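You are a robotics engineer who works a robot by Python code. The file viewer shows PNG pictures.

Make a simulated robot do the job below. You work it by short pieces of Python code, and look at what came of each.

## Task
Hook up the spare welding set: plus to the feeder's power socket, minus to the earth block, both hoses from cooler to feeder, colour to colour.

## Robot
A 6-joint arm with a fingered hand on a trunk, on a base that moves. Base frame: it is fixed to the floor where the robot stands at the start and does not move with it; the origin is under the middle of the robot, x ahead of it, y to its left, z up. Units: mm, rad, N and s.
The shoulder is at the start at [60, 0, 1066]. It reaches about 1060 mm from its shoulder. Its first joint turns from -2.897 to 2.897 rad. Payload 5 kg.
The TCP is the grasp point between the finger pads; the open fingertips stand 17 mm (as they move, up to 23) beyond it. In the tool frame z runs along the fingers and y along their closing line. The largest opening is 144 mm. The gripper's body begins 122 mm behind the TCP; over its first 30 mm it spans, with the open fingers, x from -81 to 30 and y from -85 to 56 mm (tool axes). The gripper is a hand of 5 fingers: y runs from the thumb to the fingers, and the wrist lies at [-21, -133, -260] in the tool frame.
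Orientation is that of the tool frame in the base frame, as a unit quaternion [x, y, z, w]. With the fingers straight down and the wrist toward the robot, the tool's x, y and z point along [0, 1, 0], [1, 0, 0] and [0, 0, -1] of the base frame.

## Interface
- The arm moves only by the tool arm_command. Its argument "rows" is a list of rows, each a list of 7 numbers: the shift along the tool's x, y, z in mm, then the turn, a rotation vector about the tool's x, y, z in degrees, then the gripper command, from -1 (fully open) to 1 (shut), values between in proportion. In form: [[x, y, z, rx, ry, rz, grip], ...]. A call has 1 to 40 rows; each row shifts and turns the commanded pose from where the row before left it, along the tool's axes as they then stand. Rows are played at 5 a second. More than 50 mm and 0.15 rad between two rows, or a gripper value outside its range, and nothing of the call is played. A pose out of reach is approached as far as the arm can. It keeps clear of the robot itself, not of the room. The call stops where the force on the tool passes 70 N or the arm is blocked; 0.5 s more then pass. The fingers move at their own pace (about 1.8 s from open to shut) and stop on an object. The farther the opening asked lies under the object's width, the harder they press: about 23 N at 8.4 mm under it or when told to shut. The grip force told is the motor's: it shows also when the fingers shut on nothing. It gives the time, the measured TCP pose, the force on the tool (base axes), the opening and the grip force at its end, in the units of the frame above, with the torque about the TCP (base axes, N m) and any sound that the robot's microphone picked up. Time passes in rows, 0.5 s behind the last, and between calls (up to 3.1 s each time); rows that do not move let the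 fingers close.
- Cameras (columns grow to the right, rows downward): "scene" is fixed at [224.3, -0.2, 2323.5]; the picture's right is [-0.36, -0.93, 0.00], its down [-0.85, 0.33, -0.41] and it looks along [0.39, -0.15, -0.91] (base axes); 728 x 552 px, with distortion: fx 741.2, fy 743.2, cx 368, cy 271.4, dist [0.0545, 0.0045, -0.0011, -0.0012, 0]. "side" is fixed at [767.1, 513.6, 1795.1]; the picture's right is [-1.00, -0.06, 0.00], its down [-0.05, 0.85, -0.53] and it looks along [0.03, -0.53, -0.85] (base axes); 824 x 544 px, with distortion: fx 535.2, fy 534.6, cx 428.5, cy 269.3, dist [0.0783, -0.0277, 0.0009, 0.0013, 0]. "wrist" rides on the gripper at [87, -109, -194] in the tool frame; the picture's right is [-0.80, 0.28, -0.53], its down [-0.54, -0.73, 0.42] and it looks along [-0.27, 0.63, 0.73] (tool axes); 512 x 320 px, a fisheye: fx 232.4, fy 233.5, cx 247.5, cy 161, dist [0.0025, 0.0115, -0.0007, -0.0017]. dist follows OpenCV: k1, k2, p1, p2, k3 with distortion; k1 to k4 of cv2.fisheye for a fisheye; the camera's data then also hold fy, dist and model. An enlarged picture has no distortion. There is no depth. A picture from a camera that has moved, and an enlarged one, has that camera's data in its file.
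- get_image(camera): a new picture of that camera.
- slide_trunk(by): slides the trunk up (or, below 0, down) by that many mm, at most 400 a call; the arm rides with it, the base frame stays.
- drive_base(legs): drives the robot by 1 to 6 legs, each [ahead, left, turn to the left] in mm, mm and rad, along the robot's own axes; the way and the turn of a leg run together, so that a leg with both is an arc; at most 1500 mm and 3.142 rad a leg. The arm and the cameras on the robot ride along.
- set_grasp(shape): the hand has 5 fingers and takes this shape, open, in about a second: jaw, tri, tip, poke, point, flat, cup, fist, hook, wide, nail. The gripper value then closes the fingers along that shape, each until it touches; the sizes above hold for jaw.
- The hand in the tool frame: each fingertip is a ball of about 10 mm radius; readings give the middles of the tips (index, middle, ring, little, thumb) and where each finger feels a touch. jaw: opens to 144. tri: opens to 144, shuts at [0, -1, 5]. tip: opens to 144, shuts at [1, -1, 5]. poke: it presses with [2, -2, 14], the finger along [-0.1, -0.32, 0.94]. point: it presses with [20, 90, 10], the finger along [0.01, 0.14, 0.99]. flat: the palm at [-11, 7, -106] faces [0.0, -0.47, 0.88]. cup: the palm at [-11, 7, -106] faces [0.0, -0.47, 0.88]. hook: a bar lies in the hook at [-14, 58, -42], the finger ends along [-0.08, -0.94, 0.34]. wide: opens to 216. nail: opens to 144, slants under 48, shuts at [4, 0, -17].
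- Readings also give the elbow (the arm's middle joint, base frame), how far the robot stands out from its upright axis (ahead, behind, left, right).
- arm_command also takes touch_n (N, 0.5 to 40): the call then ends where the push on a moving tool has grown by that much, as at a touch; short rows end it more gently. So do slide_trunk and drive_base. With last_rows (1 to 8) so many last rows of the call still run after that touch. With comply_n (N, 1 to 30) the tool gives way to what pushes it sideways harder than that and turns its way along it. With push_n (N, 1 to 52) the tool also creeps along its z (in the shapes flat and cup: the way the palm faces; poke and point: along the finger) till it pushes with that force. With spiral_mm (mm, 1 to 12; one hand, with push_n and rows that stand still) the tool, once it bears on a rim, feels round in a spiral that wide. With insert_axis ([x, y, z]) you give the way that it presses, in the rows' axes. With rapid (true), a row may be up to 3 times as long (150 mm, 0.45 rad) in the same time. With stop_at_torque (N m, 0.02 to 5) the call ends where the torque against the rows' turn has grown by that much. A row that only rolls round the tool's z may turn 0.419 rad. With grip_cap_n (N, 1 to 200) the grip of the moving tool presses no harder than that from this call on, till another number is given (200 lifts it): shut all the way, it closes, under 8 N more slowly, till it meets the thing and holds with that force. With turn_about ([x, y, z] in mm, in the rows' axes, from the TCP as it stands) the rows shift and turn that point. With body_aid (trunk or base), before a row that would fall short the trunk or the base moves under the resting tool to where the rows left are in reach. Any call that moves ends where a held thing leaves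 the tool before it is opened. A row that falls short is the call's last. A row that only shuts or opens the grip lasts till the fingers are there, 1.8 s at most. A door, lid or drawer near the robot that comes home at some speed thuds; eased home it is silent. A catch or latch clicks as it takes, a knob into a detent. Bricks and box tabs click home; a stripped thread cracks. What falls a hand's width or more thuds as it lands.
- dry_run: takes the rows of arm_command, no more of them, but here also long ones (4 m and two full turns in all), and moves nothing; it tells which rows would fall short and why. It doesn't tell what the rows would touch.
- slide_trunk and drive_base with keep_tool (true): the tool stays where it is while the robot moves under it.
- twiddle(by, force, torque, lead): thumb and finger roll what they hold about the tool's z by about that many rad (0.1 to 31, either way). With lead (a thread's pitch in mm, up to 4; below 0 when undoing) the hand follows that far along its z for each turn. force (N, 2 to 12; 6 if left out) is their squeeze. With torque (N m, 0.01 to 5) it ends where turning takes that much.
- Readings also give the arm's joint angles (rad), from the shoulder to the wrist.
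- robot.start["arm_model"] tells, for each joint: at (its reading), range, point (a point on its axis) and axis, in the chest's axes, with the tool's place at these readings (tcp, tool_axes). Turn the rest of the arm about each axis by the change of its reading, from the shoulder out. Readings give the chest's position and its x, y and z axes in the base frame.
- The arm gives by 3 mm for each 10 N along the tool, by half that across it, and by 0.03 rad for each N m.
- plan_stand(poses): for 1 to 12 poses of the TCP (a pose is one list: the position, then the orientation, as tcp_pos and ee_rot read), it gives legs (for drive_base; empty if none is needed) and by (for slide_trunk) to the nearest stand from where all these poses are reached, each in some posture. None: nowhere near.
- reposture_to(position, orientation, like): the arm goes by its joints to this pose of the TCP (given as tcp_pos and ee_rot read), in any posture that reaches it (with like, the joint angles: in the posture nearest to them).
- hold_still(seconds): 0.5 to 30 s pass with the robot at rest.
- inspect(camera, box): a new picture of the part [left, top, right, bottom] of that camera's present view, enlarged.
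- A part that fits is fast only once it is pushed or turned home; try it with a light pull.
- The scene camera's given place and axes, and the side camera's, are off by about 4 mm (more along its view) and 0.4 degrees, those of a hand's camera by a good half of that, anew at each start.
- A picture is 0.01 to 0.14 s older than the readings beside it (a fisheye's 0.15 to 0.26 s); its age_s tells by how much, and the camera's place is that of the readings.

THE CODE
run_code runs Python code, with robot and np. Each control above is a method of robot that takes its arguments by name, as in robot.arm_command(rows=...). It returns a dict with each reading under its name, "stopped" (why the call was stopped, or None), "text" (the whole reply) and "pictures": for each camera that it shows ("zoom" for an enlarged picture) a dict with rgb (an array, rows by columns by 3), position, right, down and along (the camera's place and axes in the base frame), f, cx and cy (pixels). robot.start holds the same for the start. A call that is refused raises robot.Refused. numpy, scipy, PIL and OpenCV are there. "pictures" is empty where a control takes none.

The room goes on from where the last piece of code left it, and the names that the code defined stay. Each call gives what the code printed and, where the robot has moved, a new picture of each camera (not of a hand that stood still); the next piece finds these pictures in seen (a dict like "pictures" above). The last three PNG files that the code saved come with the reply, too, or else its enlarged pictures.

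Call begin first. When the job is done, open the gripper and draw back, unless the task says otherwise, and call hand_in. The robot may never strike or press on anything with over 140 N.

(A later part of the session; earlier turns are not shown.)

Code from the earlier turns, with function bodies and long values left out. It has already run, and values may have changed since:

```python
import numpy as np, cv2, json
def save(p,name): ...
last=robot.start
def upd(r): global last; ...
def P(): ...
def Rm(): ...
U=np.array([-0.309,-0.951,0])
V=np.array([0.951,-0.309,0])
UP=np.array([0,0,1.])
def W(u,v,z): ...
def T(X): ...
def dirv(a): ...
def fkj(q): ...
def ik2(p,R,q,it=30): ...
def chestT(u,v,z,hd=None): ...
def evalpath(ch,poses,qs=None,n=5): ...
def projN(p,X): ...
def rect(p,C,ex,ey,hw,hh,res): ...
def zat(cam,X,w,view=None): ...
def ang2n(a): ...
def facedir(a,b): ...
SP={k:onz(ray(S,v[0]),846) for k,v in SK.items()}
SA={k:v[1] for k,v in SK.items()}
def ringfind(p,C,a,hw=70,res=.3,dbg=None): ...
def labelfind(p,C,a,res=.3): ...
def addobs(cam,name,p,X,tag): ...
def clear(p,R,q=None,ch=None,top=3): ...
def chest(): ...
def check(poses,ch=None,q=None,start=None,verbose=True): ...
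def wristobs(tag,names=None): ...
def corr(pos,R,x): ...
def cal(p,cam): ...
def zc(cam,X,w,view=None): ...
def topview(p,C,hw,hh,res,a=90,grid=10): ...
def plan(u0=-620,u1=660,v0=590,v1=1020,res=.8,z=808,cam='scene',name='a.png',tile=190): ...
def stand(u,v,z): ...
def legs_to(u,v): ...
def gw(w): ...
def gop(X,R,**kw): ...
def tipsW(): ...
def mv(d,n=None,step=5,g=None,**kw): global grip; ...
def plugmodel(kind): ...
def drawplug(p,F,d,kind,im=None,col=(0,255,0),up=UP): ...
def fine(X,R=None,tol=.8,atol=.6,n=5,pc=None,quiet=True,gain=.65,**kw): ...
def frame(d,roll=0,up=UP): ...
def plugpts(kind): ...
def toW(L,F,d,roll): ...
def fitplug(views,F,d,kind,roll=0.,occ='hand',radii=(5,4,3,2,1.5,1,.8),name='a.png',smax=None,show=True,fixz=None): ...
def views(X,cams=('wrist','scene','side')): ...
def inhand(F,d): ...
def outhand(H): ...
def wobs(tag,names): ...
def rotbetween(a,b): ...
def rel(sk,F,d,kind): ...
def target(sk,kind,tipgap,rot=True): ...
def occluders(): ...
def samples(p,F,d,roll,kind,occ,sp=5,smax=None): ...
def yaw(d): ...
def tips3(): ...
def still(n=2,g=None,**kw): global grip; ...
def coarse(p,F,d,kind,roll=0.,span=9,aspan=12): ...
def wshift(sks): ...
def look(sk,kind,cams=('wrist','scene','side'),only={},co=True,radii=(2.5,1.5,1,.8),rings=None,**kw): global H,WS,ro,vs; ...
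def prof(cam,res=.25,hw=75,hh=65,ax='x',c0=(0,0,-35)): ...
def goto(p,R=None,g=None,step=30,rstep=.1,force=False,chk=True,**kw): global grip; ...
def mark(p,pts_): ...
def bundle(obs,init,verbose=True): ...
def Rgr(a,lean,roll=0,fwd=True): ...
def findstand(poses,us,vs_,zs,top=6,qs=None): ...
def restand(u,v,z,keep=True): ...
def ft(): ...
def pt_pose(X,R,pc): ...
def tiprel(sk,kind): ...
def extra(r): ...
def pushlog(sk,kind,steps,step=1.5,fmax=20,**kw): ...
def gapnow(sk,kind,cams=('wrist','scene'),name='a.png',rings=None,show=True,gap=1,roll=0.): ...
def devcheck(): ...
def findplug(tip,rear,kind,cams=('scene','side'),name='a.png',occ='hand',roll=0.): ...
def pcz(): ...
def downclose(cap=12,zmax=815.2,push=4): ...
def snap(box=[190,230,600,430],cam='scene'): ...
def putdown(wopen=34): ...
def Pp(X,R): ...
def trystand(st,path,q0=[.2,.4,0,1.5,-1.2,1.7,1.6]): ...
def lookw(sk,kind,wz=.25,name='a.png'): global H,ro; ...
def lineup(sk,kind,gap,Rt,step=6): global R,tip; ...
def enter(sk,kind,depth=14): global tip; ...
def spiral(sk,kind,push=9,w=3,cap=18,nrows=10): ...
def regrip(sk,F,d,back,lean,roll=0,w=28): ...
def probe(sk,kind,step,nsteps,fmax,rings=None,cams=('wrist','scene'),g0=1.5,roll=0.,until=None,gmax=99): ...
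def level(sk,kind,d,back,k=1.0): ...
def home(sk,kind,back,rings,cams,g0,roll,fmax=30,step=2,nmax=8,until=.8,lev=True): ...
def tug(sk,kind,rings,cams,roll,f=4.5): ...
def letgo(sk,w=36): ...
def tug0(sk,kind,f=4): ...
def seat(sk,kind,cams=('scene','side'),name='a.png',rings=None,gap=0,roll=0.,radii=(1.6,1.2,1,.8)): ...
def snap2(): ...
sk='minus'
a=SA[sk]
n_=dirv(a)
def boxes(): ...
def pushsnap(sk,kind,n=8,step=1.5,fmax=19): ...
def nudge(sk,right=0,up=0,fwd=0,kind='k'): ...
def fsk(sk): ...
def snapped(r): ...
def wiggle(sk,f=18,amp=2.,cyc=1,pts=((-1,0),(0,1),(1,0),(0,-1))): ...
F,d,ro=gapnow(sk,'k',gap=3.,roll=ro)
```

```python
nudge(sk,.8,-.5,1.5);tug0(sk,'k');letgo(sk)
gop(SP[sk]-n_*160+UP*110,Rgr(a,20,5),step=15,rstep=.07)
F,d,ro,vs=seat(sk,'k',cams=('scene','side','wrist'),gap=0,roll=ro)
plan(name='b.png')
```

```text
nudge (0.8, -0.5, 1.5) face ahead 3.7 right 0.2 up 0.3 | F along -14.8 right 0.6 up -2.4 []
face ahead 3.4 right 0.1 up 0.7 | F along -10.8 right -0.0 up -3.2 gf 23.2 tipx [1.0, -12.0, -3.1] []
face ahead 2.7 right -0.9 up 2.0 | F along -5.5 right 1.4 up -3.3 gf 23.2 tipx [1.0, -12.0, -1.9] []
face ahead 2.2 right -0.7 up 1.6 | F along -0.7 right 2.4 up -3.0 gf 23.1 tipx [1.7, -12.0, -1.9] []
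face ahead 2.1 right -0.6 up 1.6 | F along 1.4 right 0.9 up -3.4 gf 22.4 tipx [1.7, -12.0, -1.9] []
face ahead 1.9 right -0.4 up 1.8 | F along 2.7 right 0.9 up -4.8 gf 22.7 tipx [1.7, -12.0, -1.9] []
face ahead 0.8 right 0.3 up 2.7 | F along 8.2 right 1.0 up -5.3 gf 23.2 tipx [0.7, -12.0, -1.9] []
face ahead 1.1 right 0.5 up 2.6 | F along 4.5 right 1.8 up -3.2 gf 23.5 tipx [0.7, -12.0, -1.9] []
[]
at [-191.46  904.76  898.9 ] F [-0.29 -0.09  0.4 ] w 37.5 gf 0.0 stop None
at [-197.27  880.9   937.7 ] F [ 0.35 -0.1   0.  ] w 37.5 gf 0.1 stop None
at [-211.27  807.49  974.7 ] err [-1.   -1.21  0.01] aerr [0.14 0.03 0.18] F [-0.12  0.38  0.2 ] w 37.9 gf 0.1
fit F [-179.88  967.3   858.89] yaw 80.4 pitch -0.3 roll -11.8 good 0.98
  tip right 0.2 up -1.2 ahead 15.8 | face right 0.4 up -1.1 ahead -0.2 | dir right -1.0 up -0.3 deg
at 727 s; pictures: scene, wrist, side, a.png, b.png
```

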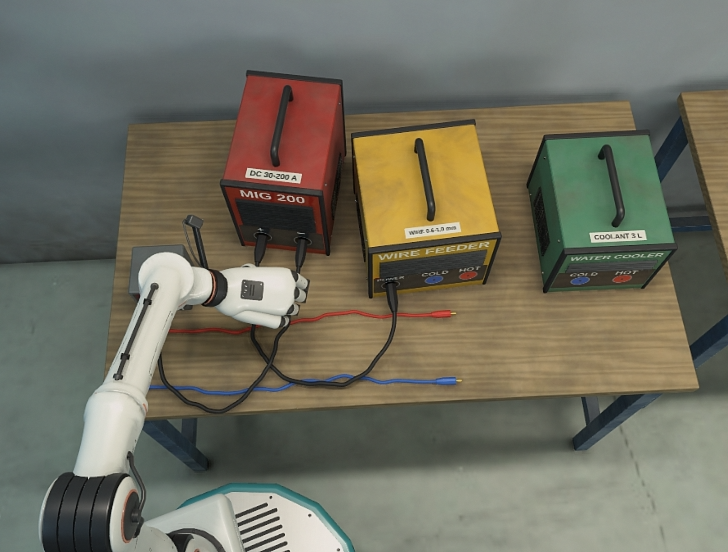

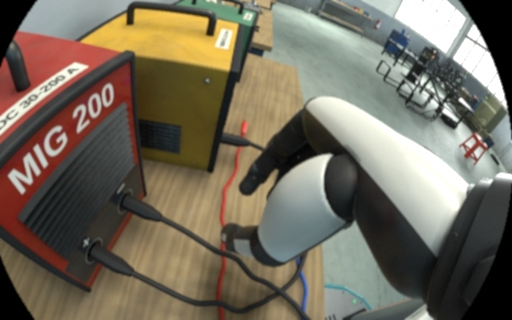

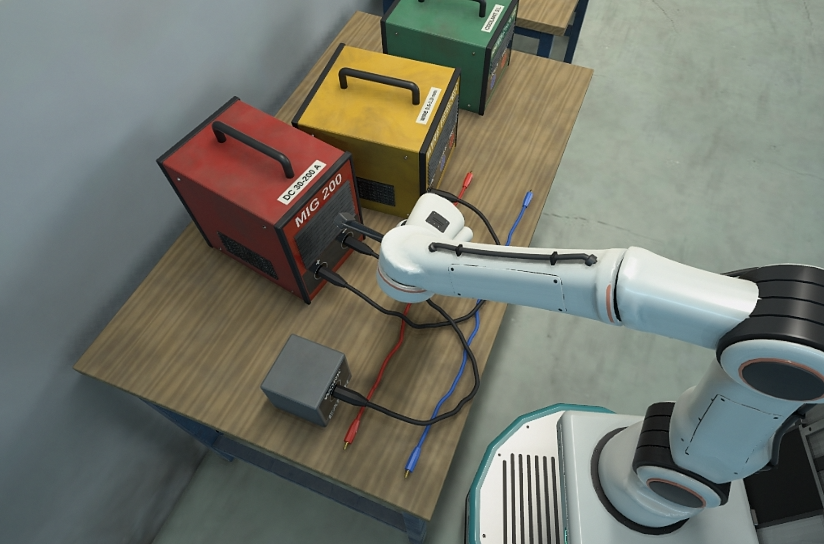

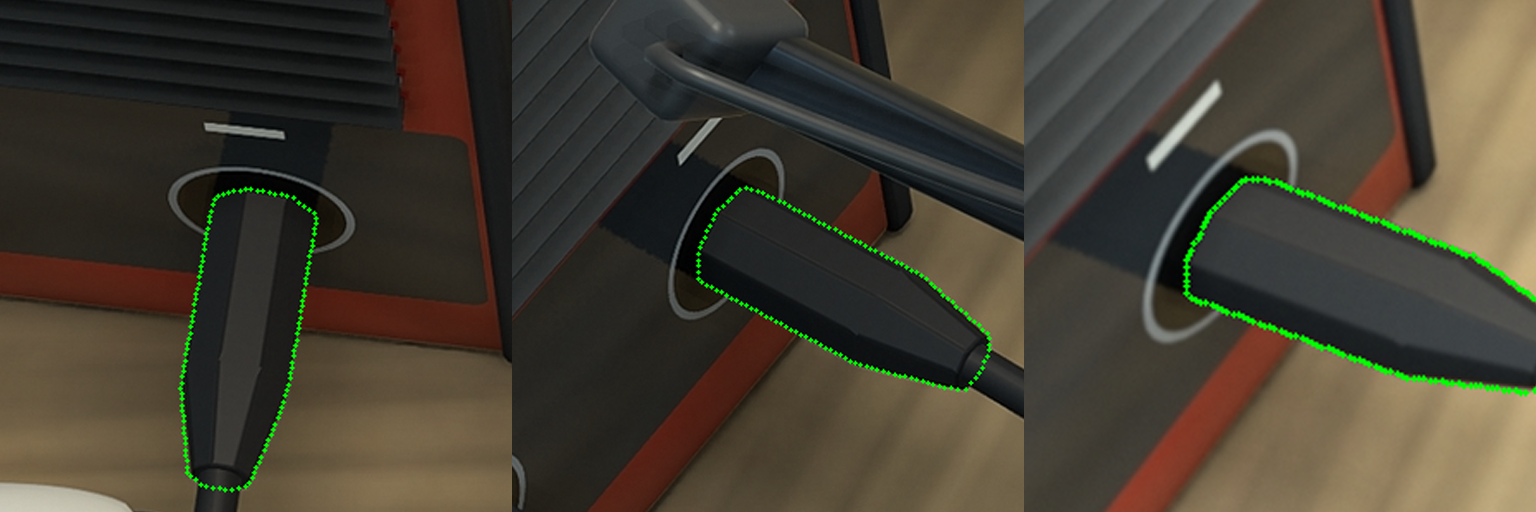

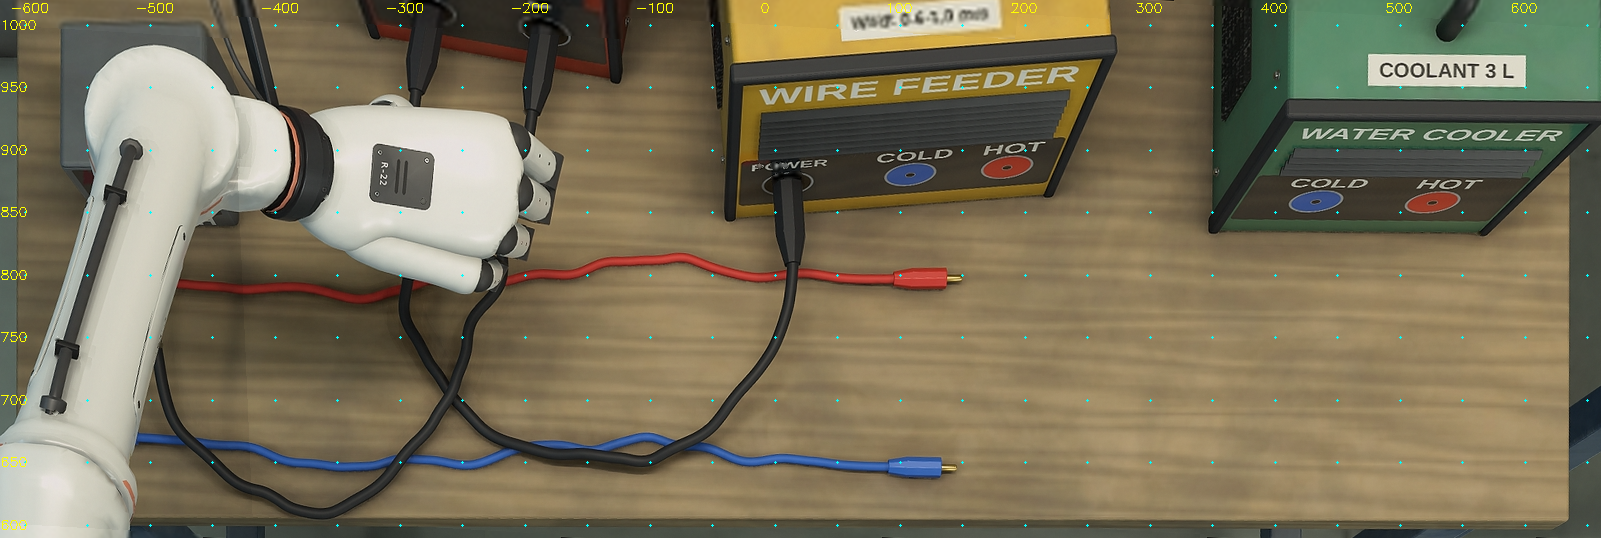

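```python
gop(W(-200,720,1020),Rgr(100,10,0))
restand(-250,90,980,keep=True)
path=[Pp(W(-150,690,1020),Rgr(140,0,0)),Pp(W(-100,660,1000),Rgr(180,0,0))]
print(check(path))
for p,R_ in path: goto(p,R_,step=35,rstep=.13)
restand(150,80,None,keep=False)
```

```text
at [-199.21  717.94 1023.9 ] err [ 0.62 -1.12 -1.02] aerr [ 0.14 -0.09  0.16] F [-0.1  -0.03 -0.1 ] w 37.9 gf 0.1
trunk None
base None
chest [-253.06   92.52  980.8 ] tcp [-200.69  722.5  1024.  ] [ 0.21  0.11  0.    1.68 -1.09  1.43  1.34]
  to [-150.  690. 1025.] smin 0.34 marg 0.34 err 0.1 (125, 'idxP', 'feedg') [ 0.43 -0.06  0.    1.85 -0.72  0.98  0.53]
  to [-100.  660. 1005.] smin 0.27 marg 0.30 err 0.3 (124, 'midP', 'feedg') [ 0.78 -0.06  0.    1.9   0.18  0.88 -0.92]
True
at [-149.27  689.79 1024.7 ] err [ 0.71 -0.13 -0.3 ] aerr [ 0.32 -0.06  0.41] F [-0.03  0.1  -1.1 ] w 37.9 gf 0.0
at [-100.38  660.99 1005.9 ] err [-0.39  1.07  0.9 ] aerr [-0.4   0.43 -0.23] F [ 1.2  -0.14 -0.4 ] w 37.9 gf 0.1
base None
chest [155.11  76.26 982.  ] tcp [ 302.49  644.59 1005.7 ] [ 0.78 -0.06  0.    1.9   0.17  0.89 -0.91]
at 741 s; pictures: scene, wrist, side
```

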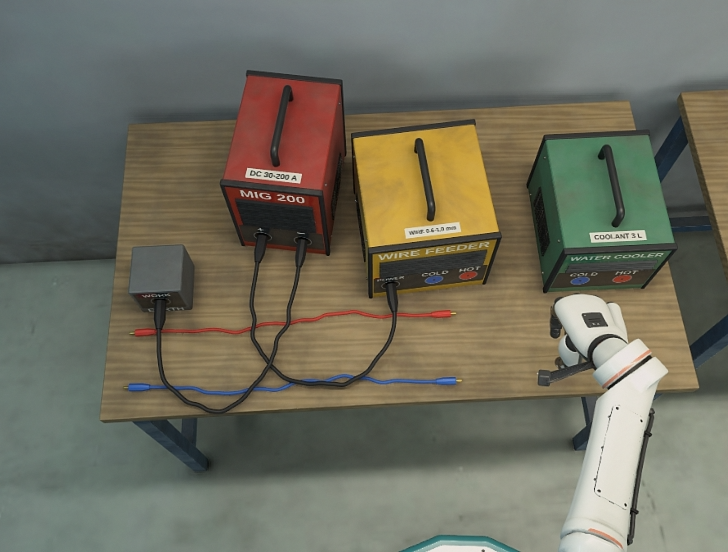

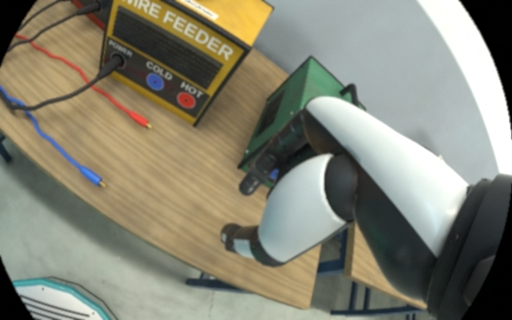

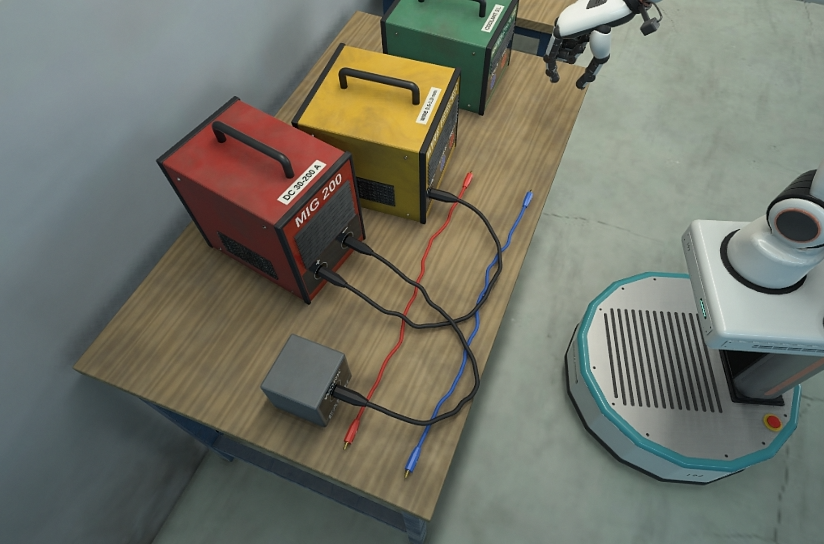

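```python
pics={c:cal(robot.get_image(camera=c)['pictures'][c],c) for c in ('scene','side')}
ims=[rect(pics[c],W(750,900,800),U,-V,400,500,1.25) for c in ('scene','side')]
for im in ims:
    for u in range(400,1150,100):
        for v in range(500,1400,100): cv2.circle(im,(int((u-350)/1.25),int((1400-v)/1.25)),2,(0,255,255),-1)
        cv2.putText(im,str(u),(int((u-350)/1.25)-15,12),0,.45,(255,255,0),1)
    for v in range(500,1400,100): cv2.putText(im,str(v),(0,int((1400-v)/1.25)+4),0,.45,(255,255,0),1)
save(np.hstack(ims),'b.png')
plan(-620,300,590,1020,res=.6)
S=robot.get_image(camera='scene')['pictures']['scene']
F,d,ro=findplug((149,797),(95,797),'h',cams=('scene','side','wrist'),name='c.png')
```

```text
fit F [136.61 797.53 807.4 ] yaw 0.4 pitch 1.0 roll 9.0 good 0.96
at 741 s; pictures: b.png, a.png, c.png
```

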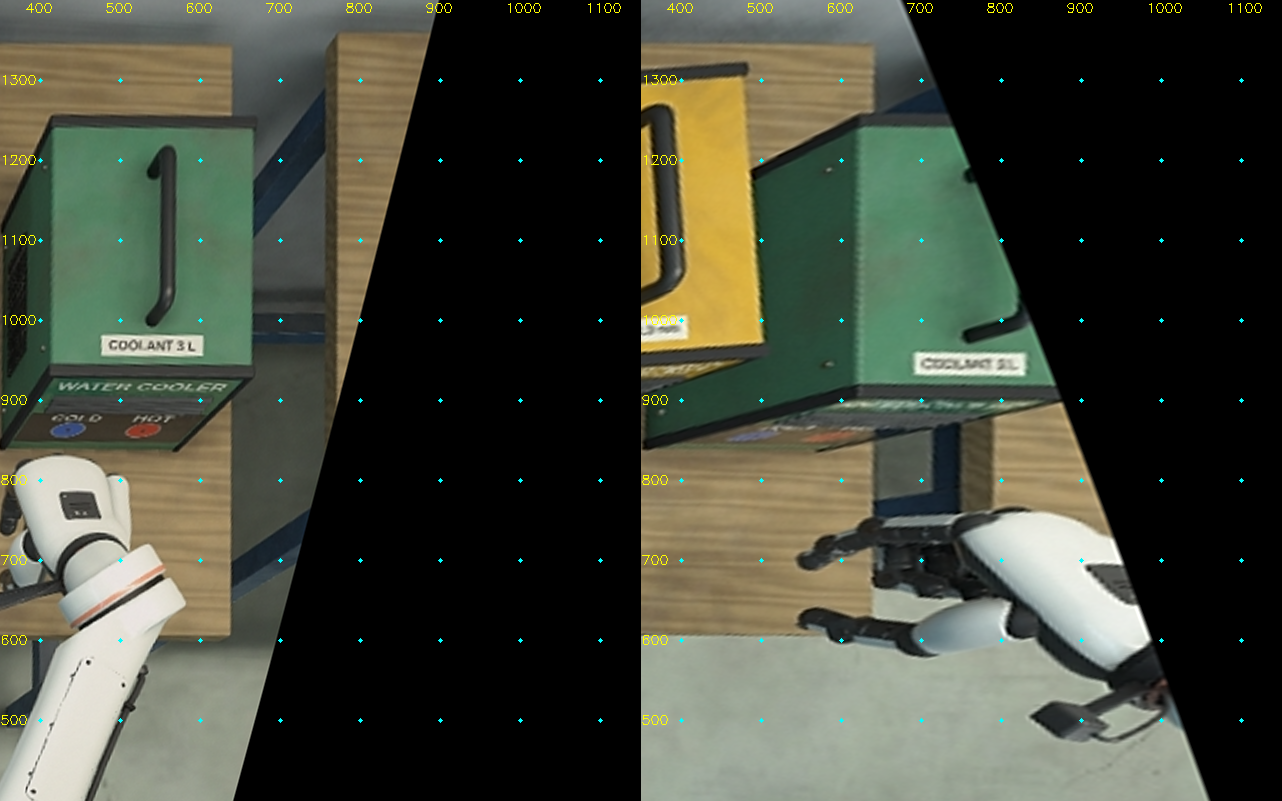

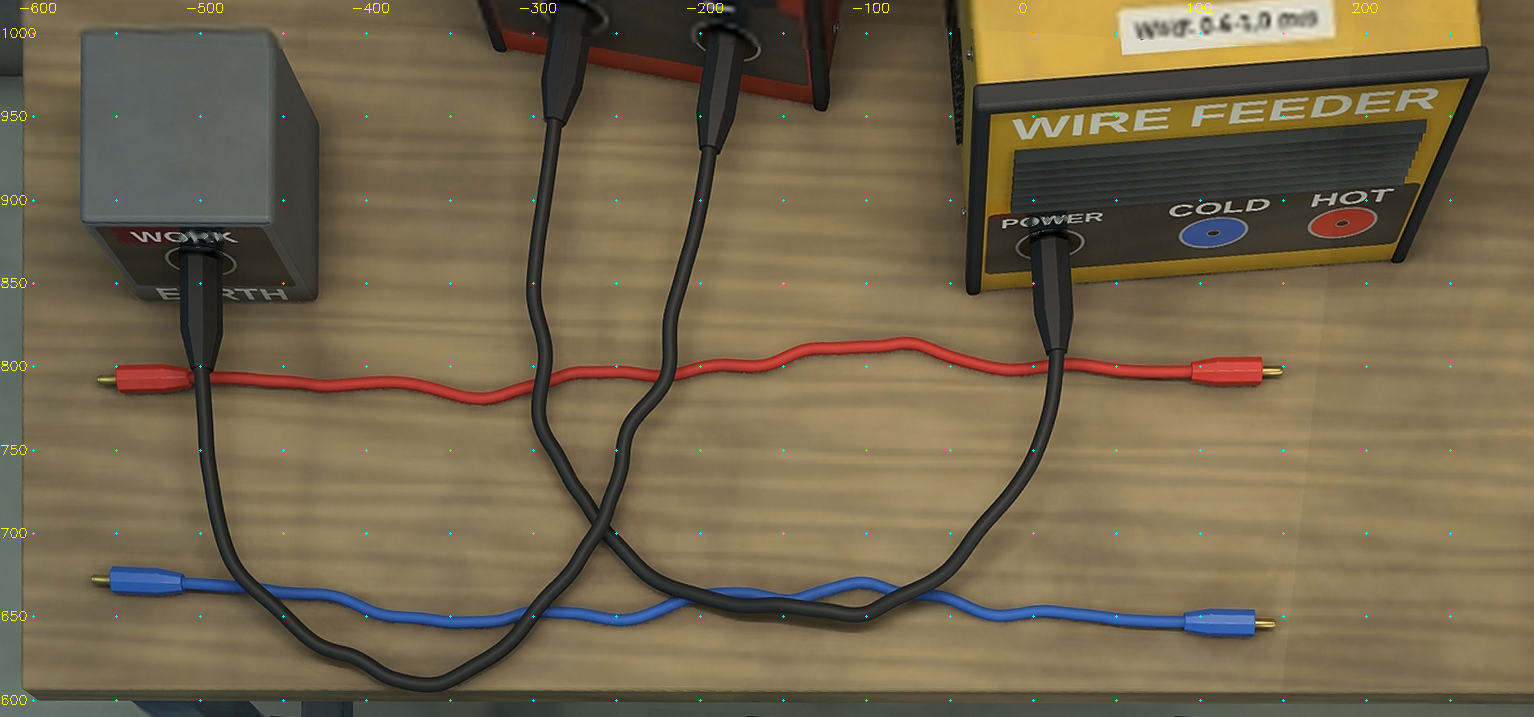

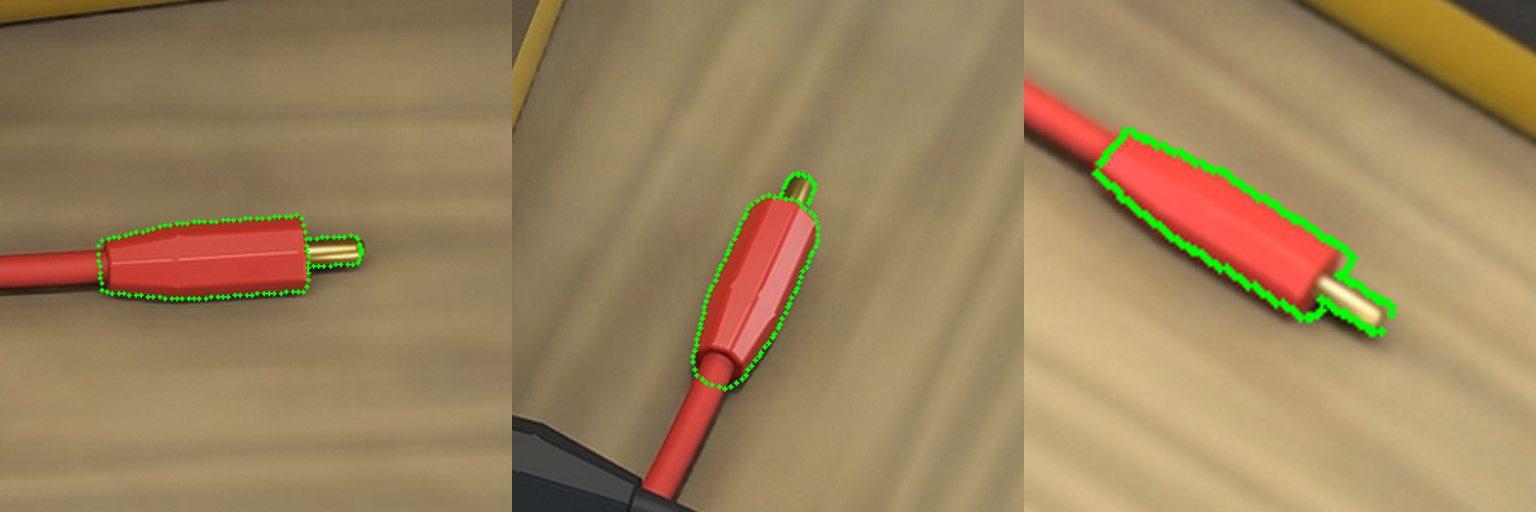

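```python
r=upd(robot.set_grasp(shape='point'));grip=-1;print(r['fingertips'])
PF=np.array(r['fingertips'][0],float)
Rn=Rgr(180,0,0)
poses=[(pt_pose(W(75,822,z_),Rn,PF),Rn) for z_ in (950,812)]+[(pt_pose(W(90,690,812),Rn,PF),Rn)]
res=findstand(poses,[-200,-100,0,100],[0,50,100],[950,980],qs=last['joint angles'])
```

```text
[[19.5, 91.7, -1.3], [-14.4, -10.1, -75.1], [-34.9, -14.4, -85.4], [-52.9, -16.4, -87.1], [25.8, 47.5, -40.2]]
(0.26, 0.26, 0.79, -200, 0, 950, (999,))
(0.26, 0.26, 0.68, -200, 50, 950, (999,))
(0.26, 0.26, 0.57, -200, 100, 950, (999,))
(0.24, 0.24, 0.79, -200, 0, 980, (999,))
(0.24, 0.24, 0.66, -200, 50, 980, (999,))
(0.24, 0.24, 0.54, -200, 100, 980, (999,))
at 742 s; pictures: scene, wrist, side
```

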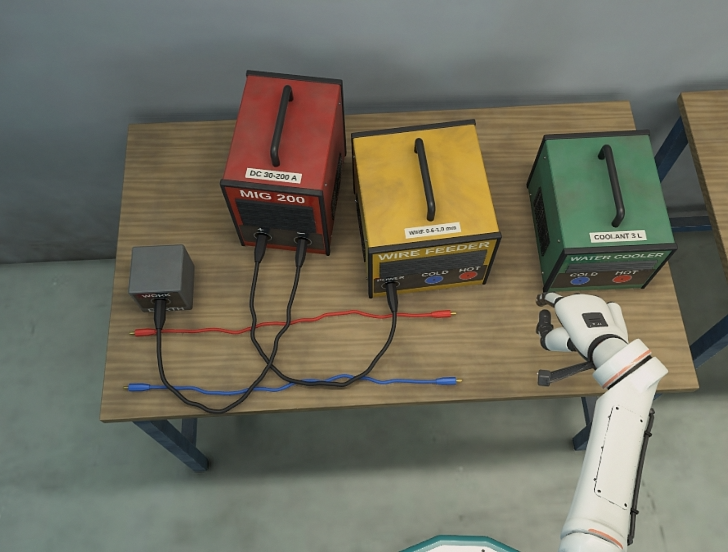

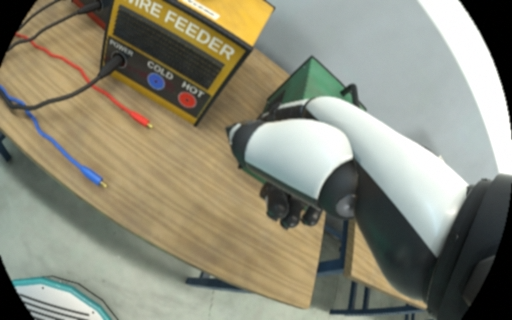

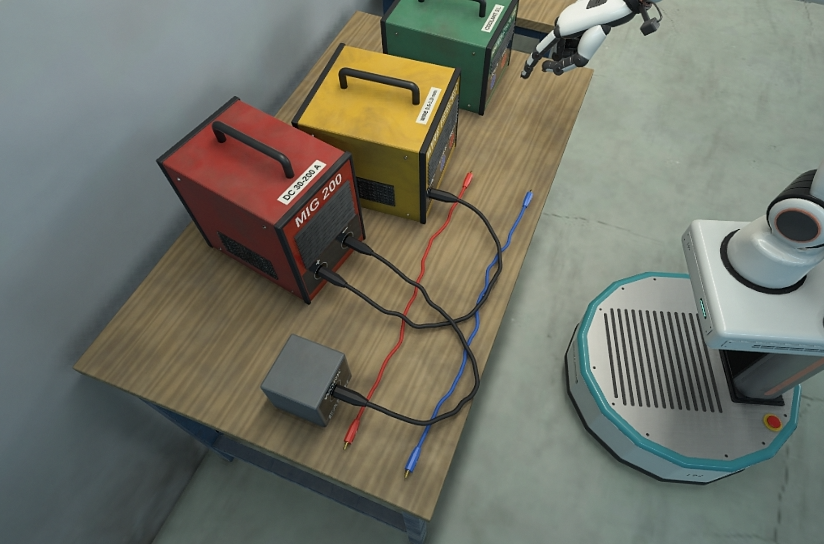

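```python
restand(-100,30,950,keep=False) if False else None
r=upd(robot.drive_base(legs=legs_to(-100,40)));print(r['stopped'],T(last['chest position']),T(P()))
restand(None,None,950,keep=True)
goto(pt_pose(W(72,800,900),Rn,PF),Rn,step=20)
fine(W(72,822,850),Rn,pc=PF,n=3)
r=mv(-UP*45,step=3,touch_n=2);print(T(P()+Rm()@PF),r['fingertips'][0],r.get('touch'))
```

```text
None [-94.54  38.25 980.9 ] [  54.03  607.08 1005.7 ]
trunk None
chest [-95.52  38.99 954.4 ] tcp [  53.78  606.89 1006.2 ] [ 0.78 -0.07  0.    1.84  0.12  0.96 -0.9 ]
at [ 90.75 707.96 899.6 ] err [-0.74 -0.25  0.9 ] aerr [-0.19  0.13  0.02] F [ 0.02 -1.04  0.1 ] w 0.0 gf 0.1
fine: err [0.34 0.01 0.57] aerr [-0.32 -0.05  0.18] F [ 0.63 -0.32  0.1 ] n 1
at [ 92.07 731.41 808.6 ] F [-0.31  0.32  1.1 ] w 136.4 gf 0.0 stop stopped in row 15: the force on the tool changed by as much as was asked; the commanded pose now lies on the row's line, as far along as the tool got
[ 72.54 823.1  809.77] [20.6, 88.8, 0.4] [[19.6, 89.3, 8.8], None, None, None, None]
at 755 s; pictures: scene, wrist, side
```

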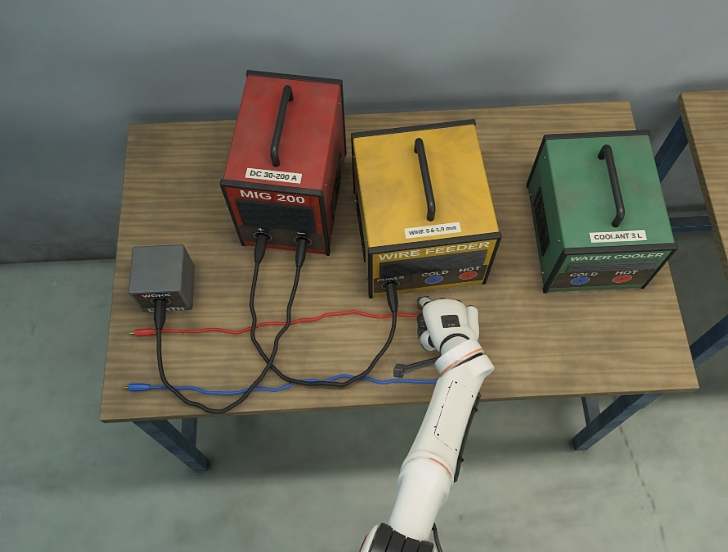

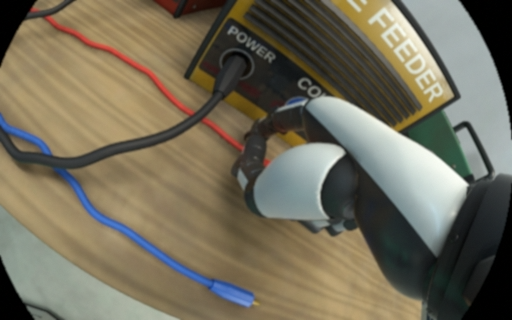

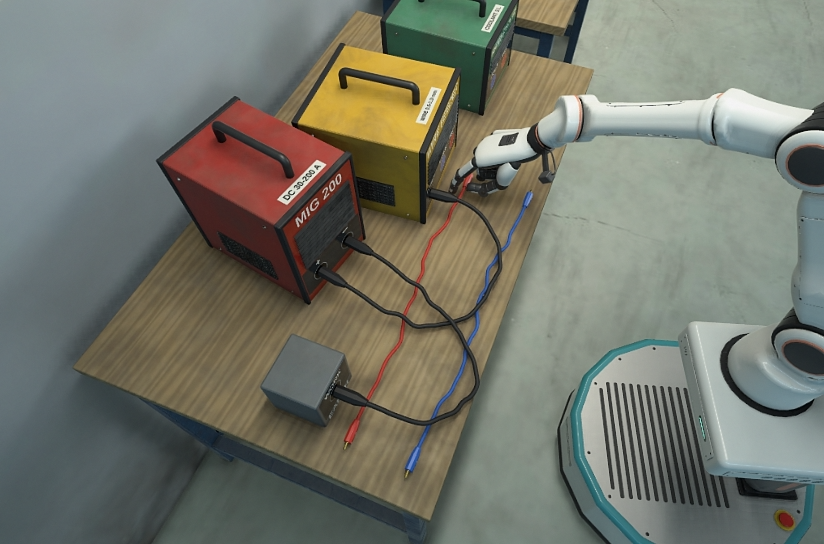

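```python
mv(UP*1.0,step=1)
mv(-V*55+U*3,step=4,touch_n=5);print(T(P()+Rm()@PF),last.get('touch'))
save(np.hstack([cv2.resize(zc(c_,W(90,770,808),260)['rgb'],(728,549)) for c_ in ('scene','side')]),'a.png')
```

```text
at [ 92.53 729.67 809.8 ] F [0.13 0.57 1.  ] w 0.0 gf 0.1 stop None
at [ 96.23 676.2  807.3 ] F [-0.59  0.86 -0.1 ] w 0.0 gf 0.1 stop None
[ 76.7  767.89 808.47] [[18.9, 89.6, 8.4], None, None, None, None]
at 759 s; pictures: scene, wrist, side, a.png
```

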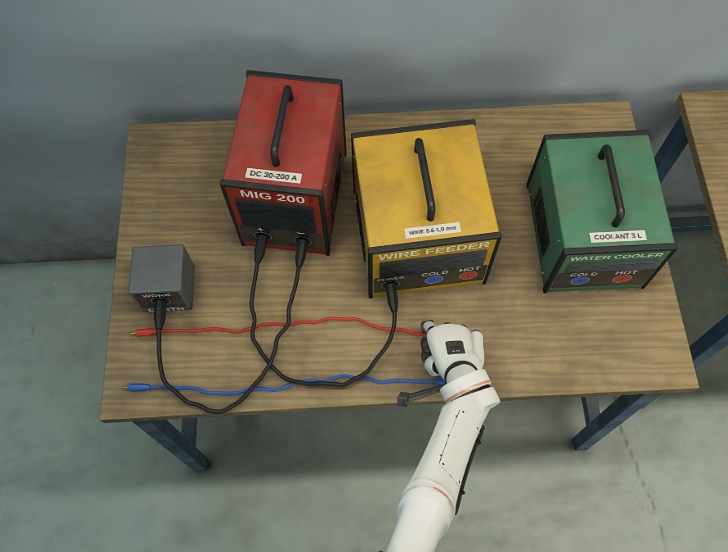

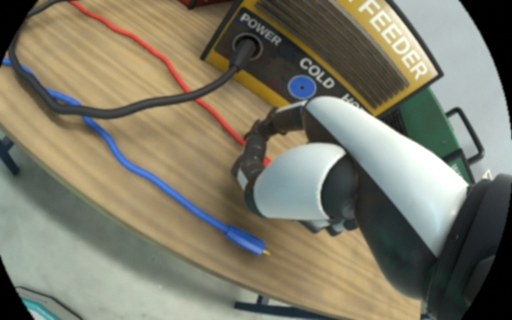

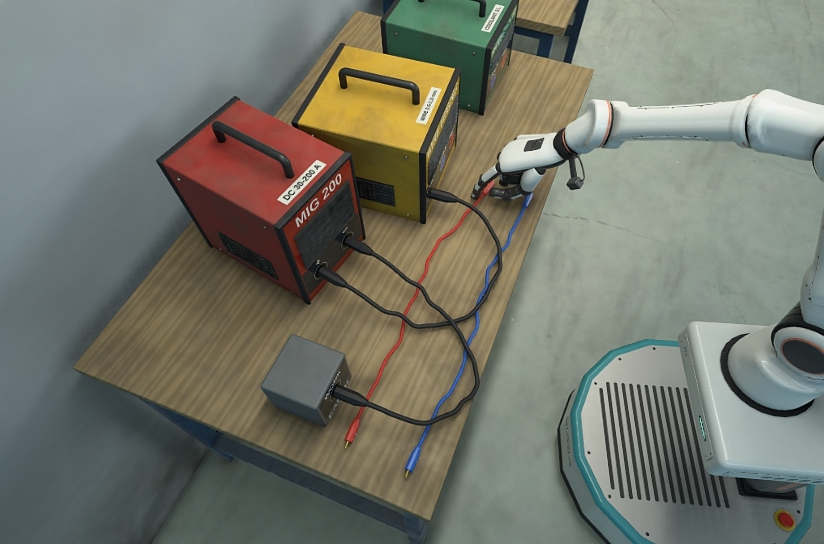

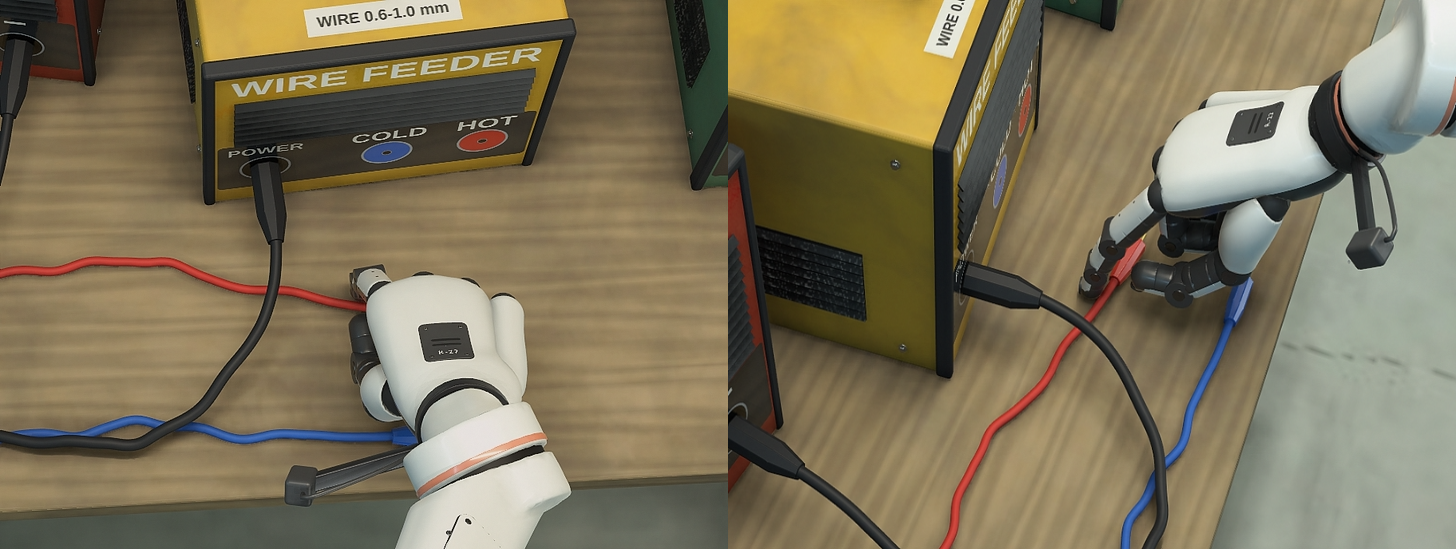

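```python
mv(-V*10+UP*1,step=3,touch_n=5);mv(V*4+UP*15,step=4);mv(UP*70-V*10,step=15)
goto(W(250,690,960),Rn,step=25)
r=upd(robot.set_grasp(shape='tip'));grip=-1;still(4,gw(30));ft()
plan(-150,300,590,900,res=.35)
```

```text
at [ 95.71 665.83 809.7 ] F [ 0.16 -0.16 -0.1 ] w 136.3 gf 0.1 stop None
at [ 95.39 669.41 826.5 ] F [-0.04 -0.54  0.2 ] w 0.0 gf 0.0 stop None
at [ 95.28 659.07 896.  ] F [-0.43  1.33  0.5 ] w 0.0 gf 0.1 stop None
at [250.22 690.59 959.7 ] err [ 0.25  0.67 -0.3 ] aerr [ 0.05 -0.32  0.02] F [ 1.2  -0.45  1.  ] w 0.0 gf 0.1
   tips [[0.6, 24.3, 5.8], [-12.2, -4.6, -66.6], [0.3, -27.0, 4.1]] touch [] w 29.1 gf 0.1 F [-0.13  0.06 -0.5 ] t 769.1
at 769 s; pictures: scene, wrist, side, a.png
```

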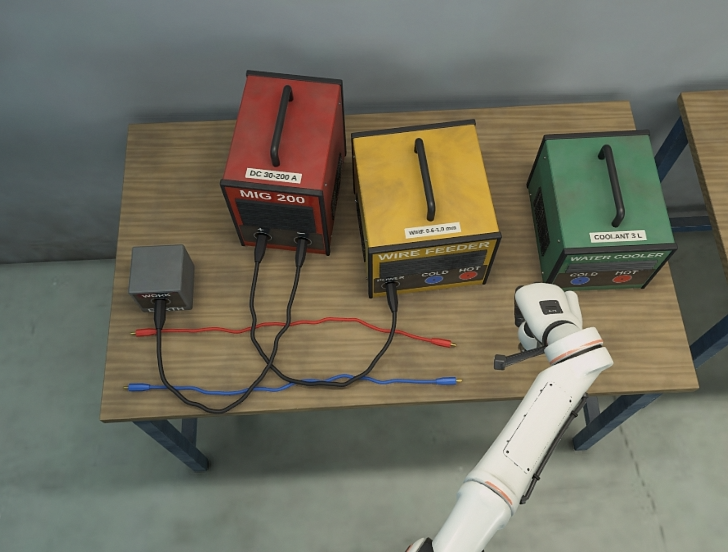

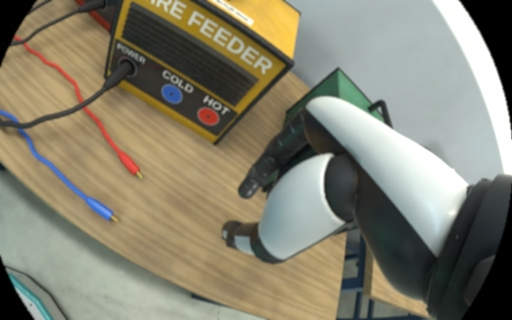

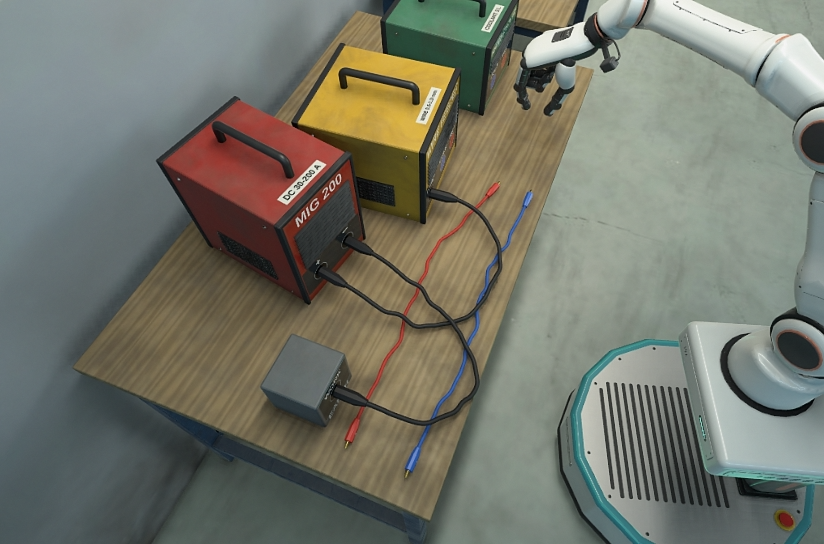

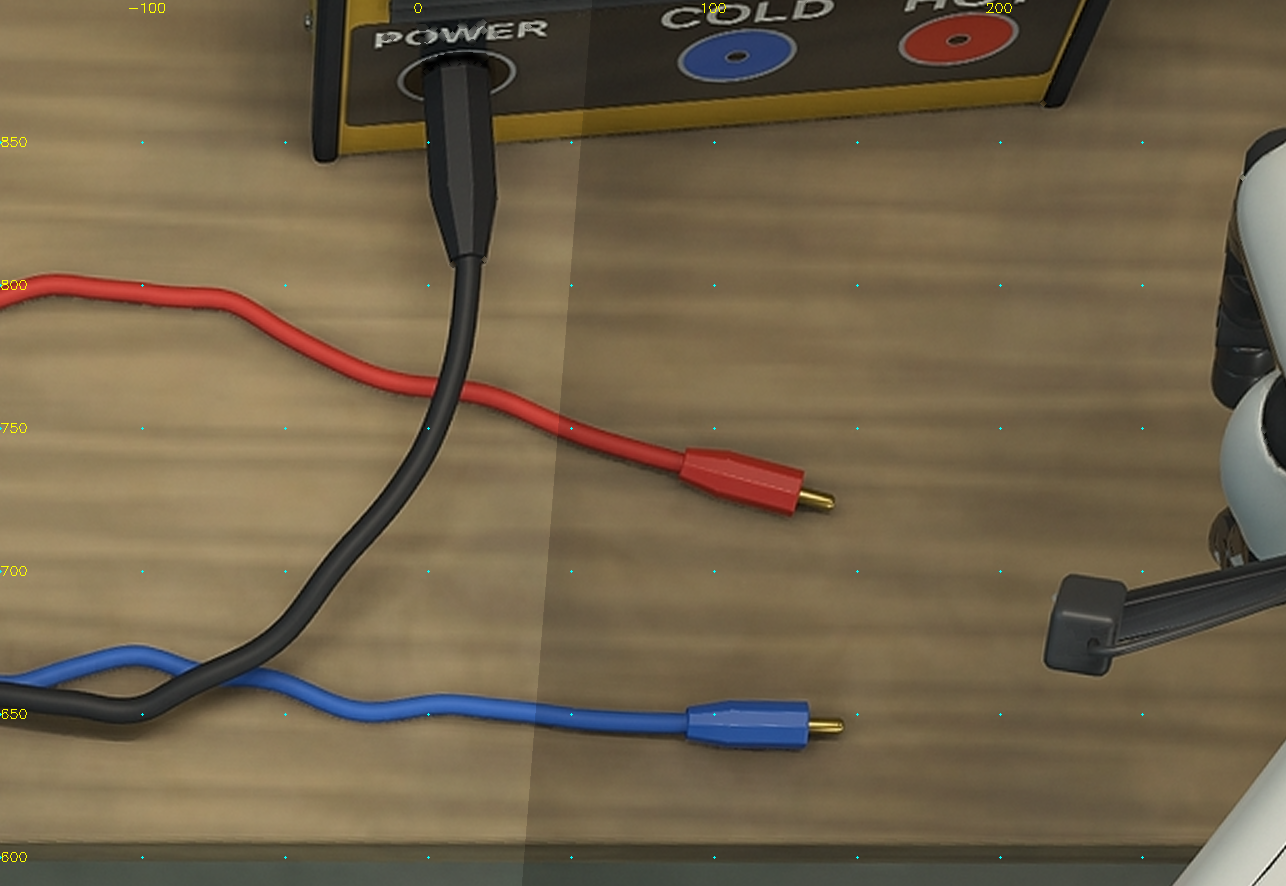

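```python
S=robot.get_image(camera='scene')['pictures']['scene']
F,d,ro=findplug((142,724),(89,739),'h',cams=('scene','side','wrist'),name='c.png');Fr,dr_,ror=F,d,ro
def tipsT(idx=(0,4)): return [T(P()+Rm()@np.array(last['fingertips'][k])).round(1) for k in idx]
def touchT(): return [(k,T(P()+Rm()@np.array(t)).round(1),t) for k,t in enumerate(last.get('touch') or []) if t is not None]
for lean in (0,25):
    Rt=Rgr(165,lean,0)
    gop(W(230,700,830),Rt,g=gw(20),step=20)
    r=mv(-UP*26,step=2,touch_n=2);print(lean,tipsT(),touchT())
    r=still(3,push_n=4);print('  push',tipsT(),touchT(),last['gripper_width'])
    mv(UP*20,step=7)
```

```text
fit F [129.44 725.84 806.03] yaw -17.4 pitch 1.4 roll 2.5 good 0.82
at [228.6  700.17 834.9 ] err [-1.38  0.26 -0.1 ] aerr [-0.08 -0.08  0.07] F [-0.38  0.19  0.2 ] w 17.2 gf 0.0
at [230.5  700.48 818.6 ] F [-0.51 -0.69  1.6 ] w 17.3 gf 0.1 stop stopped in row 12: the force on the tool changed by as much as was asked; the commanded pose now lies on the row's line, as far along as the tool got
0 [array([234.2, 720.3, 812.8]), array([224.8, 679.4, 814.2])] [(0, array([230.9, 723.1, 800.9]), [5.4, 22.0, 17.7])]
  push [array([235. , 719.2, 812.3]), array([225.7, 680.1, 814.5])] [(0, array([231.4, 723.4, 800.3]), [5.2, 22.0, 18.0])] 20.6
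at [229.14 700.45 836.1 ] F [-0.25  0.13 -0.7 ] w 17.7 gf 0.1 stop None
at [232.58 699.89 835.2 ] err [0.56 0.52 0.67] aerr [ 0.41  0.22 -0.01] F [0.35 0.85 0.  ] w 17.7 gf 0.0
at [231.59 698.73 818.6 ] F [0.26 0.5  0.5 ] w 17.5 gf 0.1 stop stopped in row 10: the force on the tool changed by as much as was asked; the commanded pose now lies on the row's line, as far along as the tool got
25 [array([233.7, 718.5, 813.6]), array([224.5, 678.7, 813.7])] [(4, array([226.3, 675.7, 799.9]), [-8.7, -23.7, 16.4])]
  push [array([233.6, 718.6, 813.4]), array([224.3, 679.5, 814.6])] [(4, array([227. , 677.3, 799.1]), [-9.3, -22.1, 16.8])] 17.5
at [231.63 699.58 838.6 ] F [-0.44  0.38 -0.6 ] w 18.3 gf 0.0 stop None
at 782 s; pictures: scene, wrist, side, c.png
```

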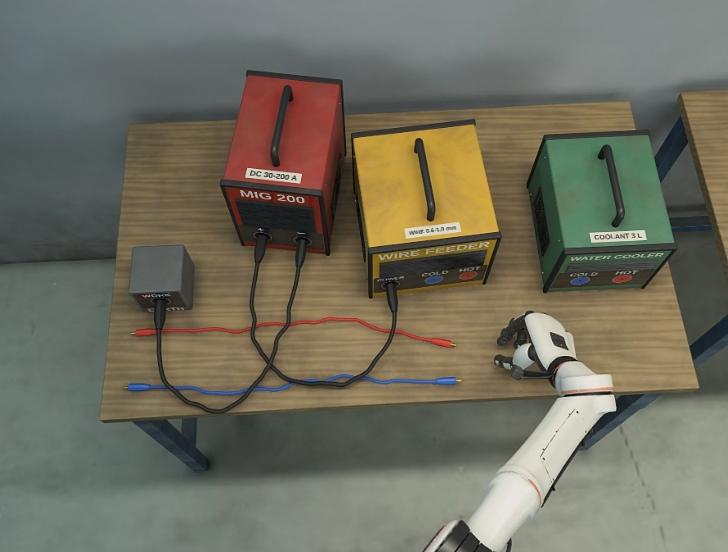

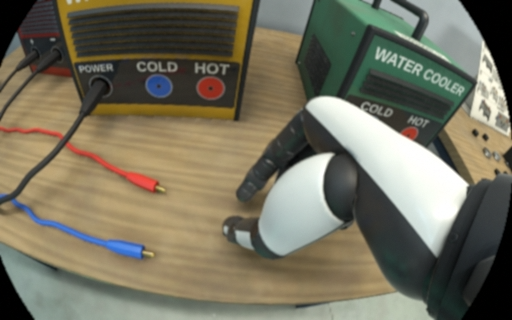

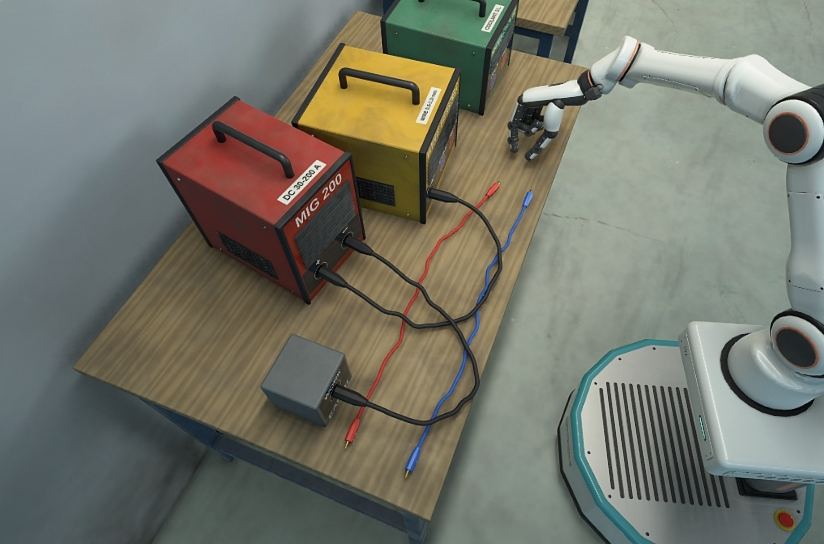

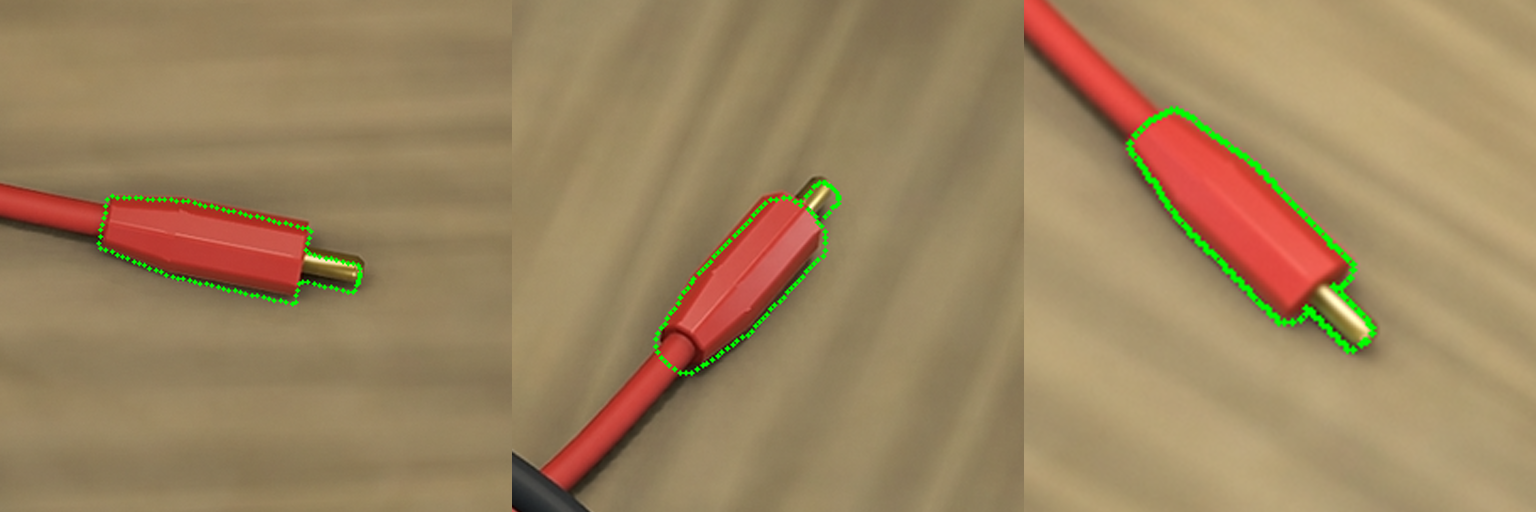

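```python
mv(UP*25,step=9)
r=upd(robot.set_grasp(shape='nail'));grip=-1;print(r['fingertips'])
for w in (40,28,16):
    still(4,gw(w));print(w,last['gripper_width'],last['fingertips'])
save(np.hstack([cv2.resize(zc(c_,P(),150)['rgb'],(640,480)) for c_ in ('side','wrist')]),'a.png')
```

```text
at [232.17 700.81 862.4 ] F [ 1.01 -0.51  0.  ] w 18.3 gf 0.0 stop None
[[-0.8, 79.3, 3.5], [-12.2, -4.6, -66.6], [-35.1, -10.3, -78.3], [-51.6, -10.7, -87.7], [-0.1, -82.1, 2.9]]
40 40.0 [[2.1, 30.4, -16.0], [-12.2, -4.6, -66.6], [-35.1, -10.3, -78.3], [-51.6, -10.7, -87.7], [2.2, -32.2, -17.2]]
28 26.7 [[3.1, 23.6, -15.5], [-12.1, -5.5, -66.8], [-35.1, -10.3, -78.3], [-51.4, -11.2, -87.1], [2.9, -24.8, -18.4]]
16 15.3 [[3.9, 17.7, -16.8], [-11.7, -4.9, -67.1], [-35.1, -10.3, -78.3], [-51.5, -10.7, -87.7], [3.0, -20.3, -18.1]]
at 790 s; pictures: scene, wrist, side, a.png
```

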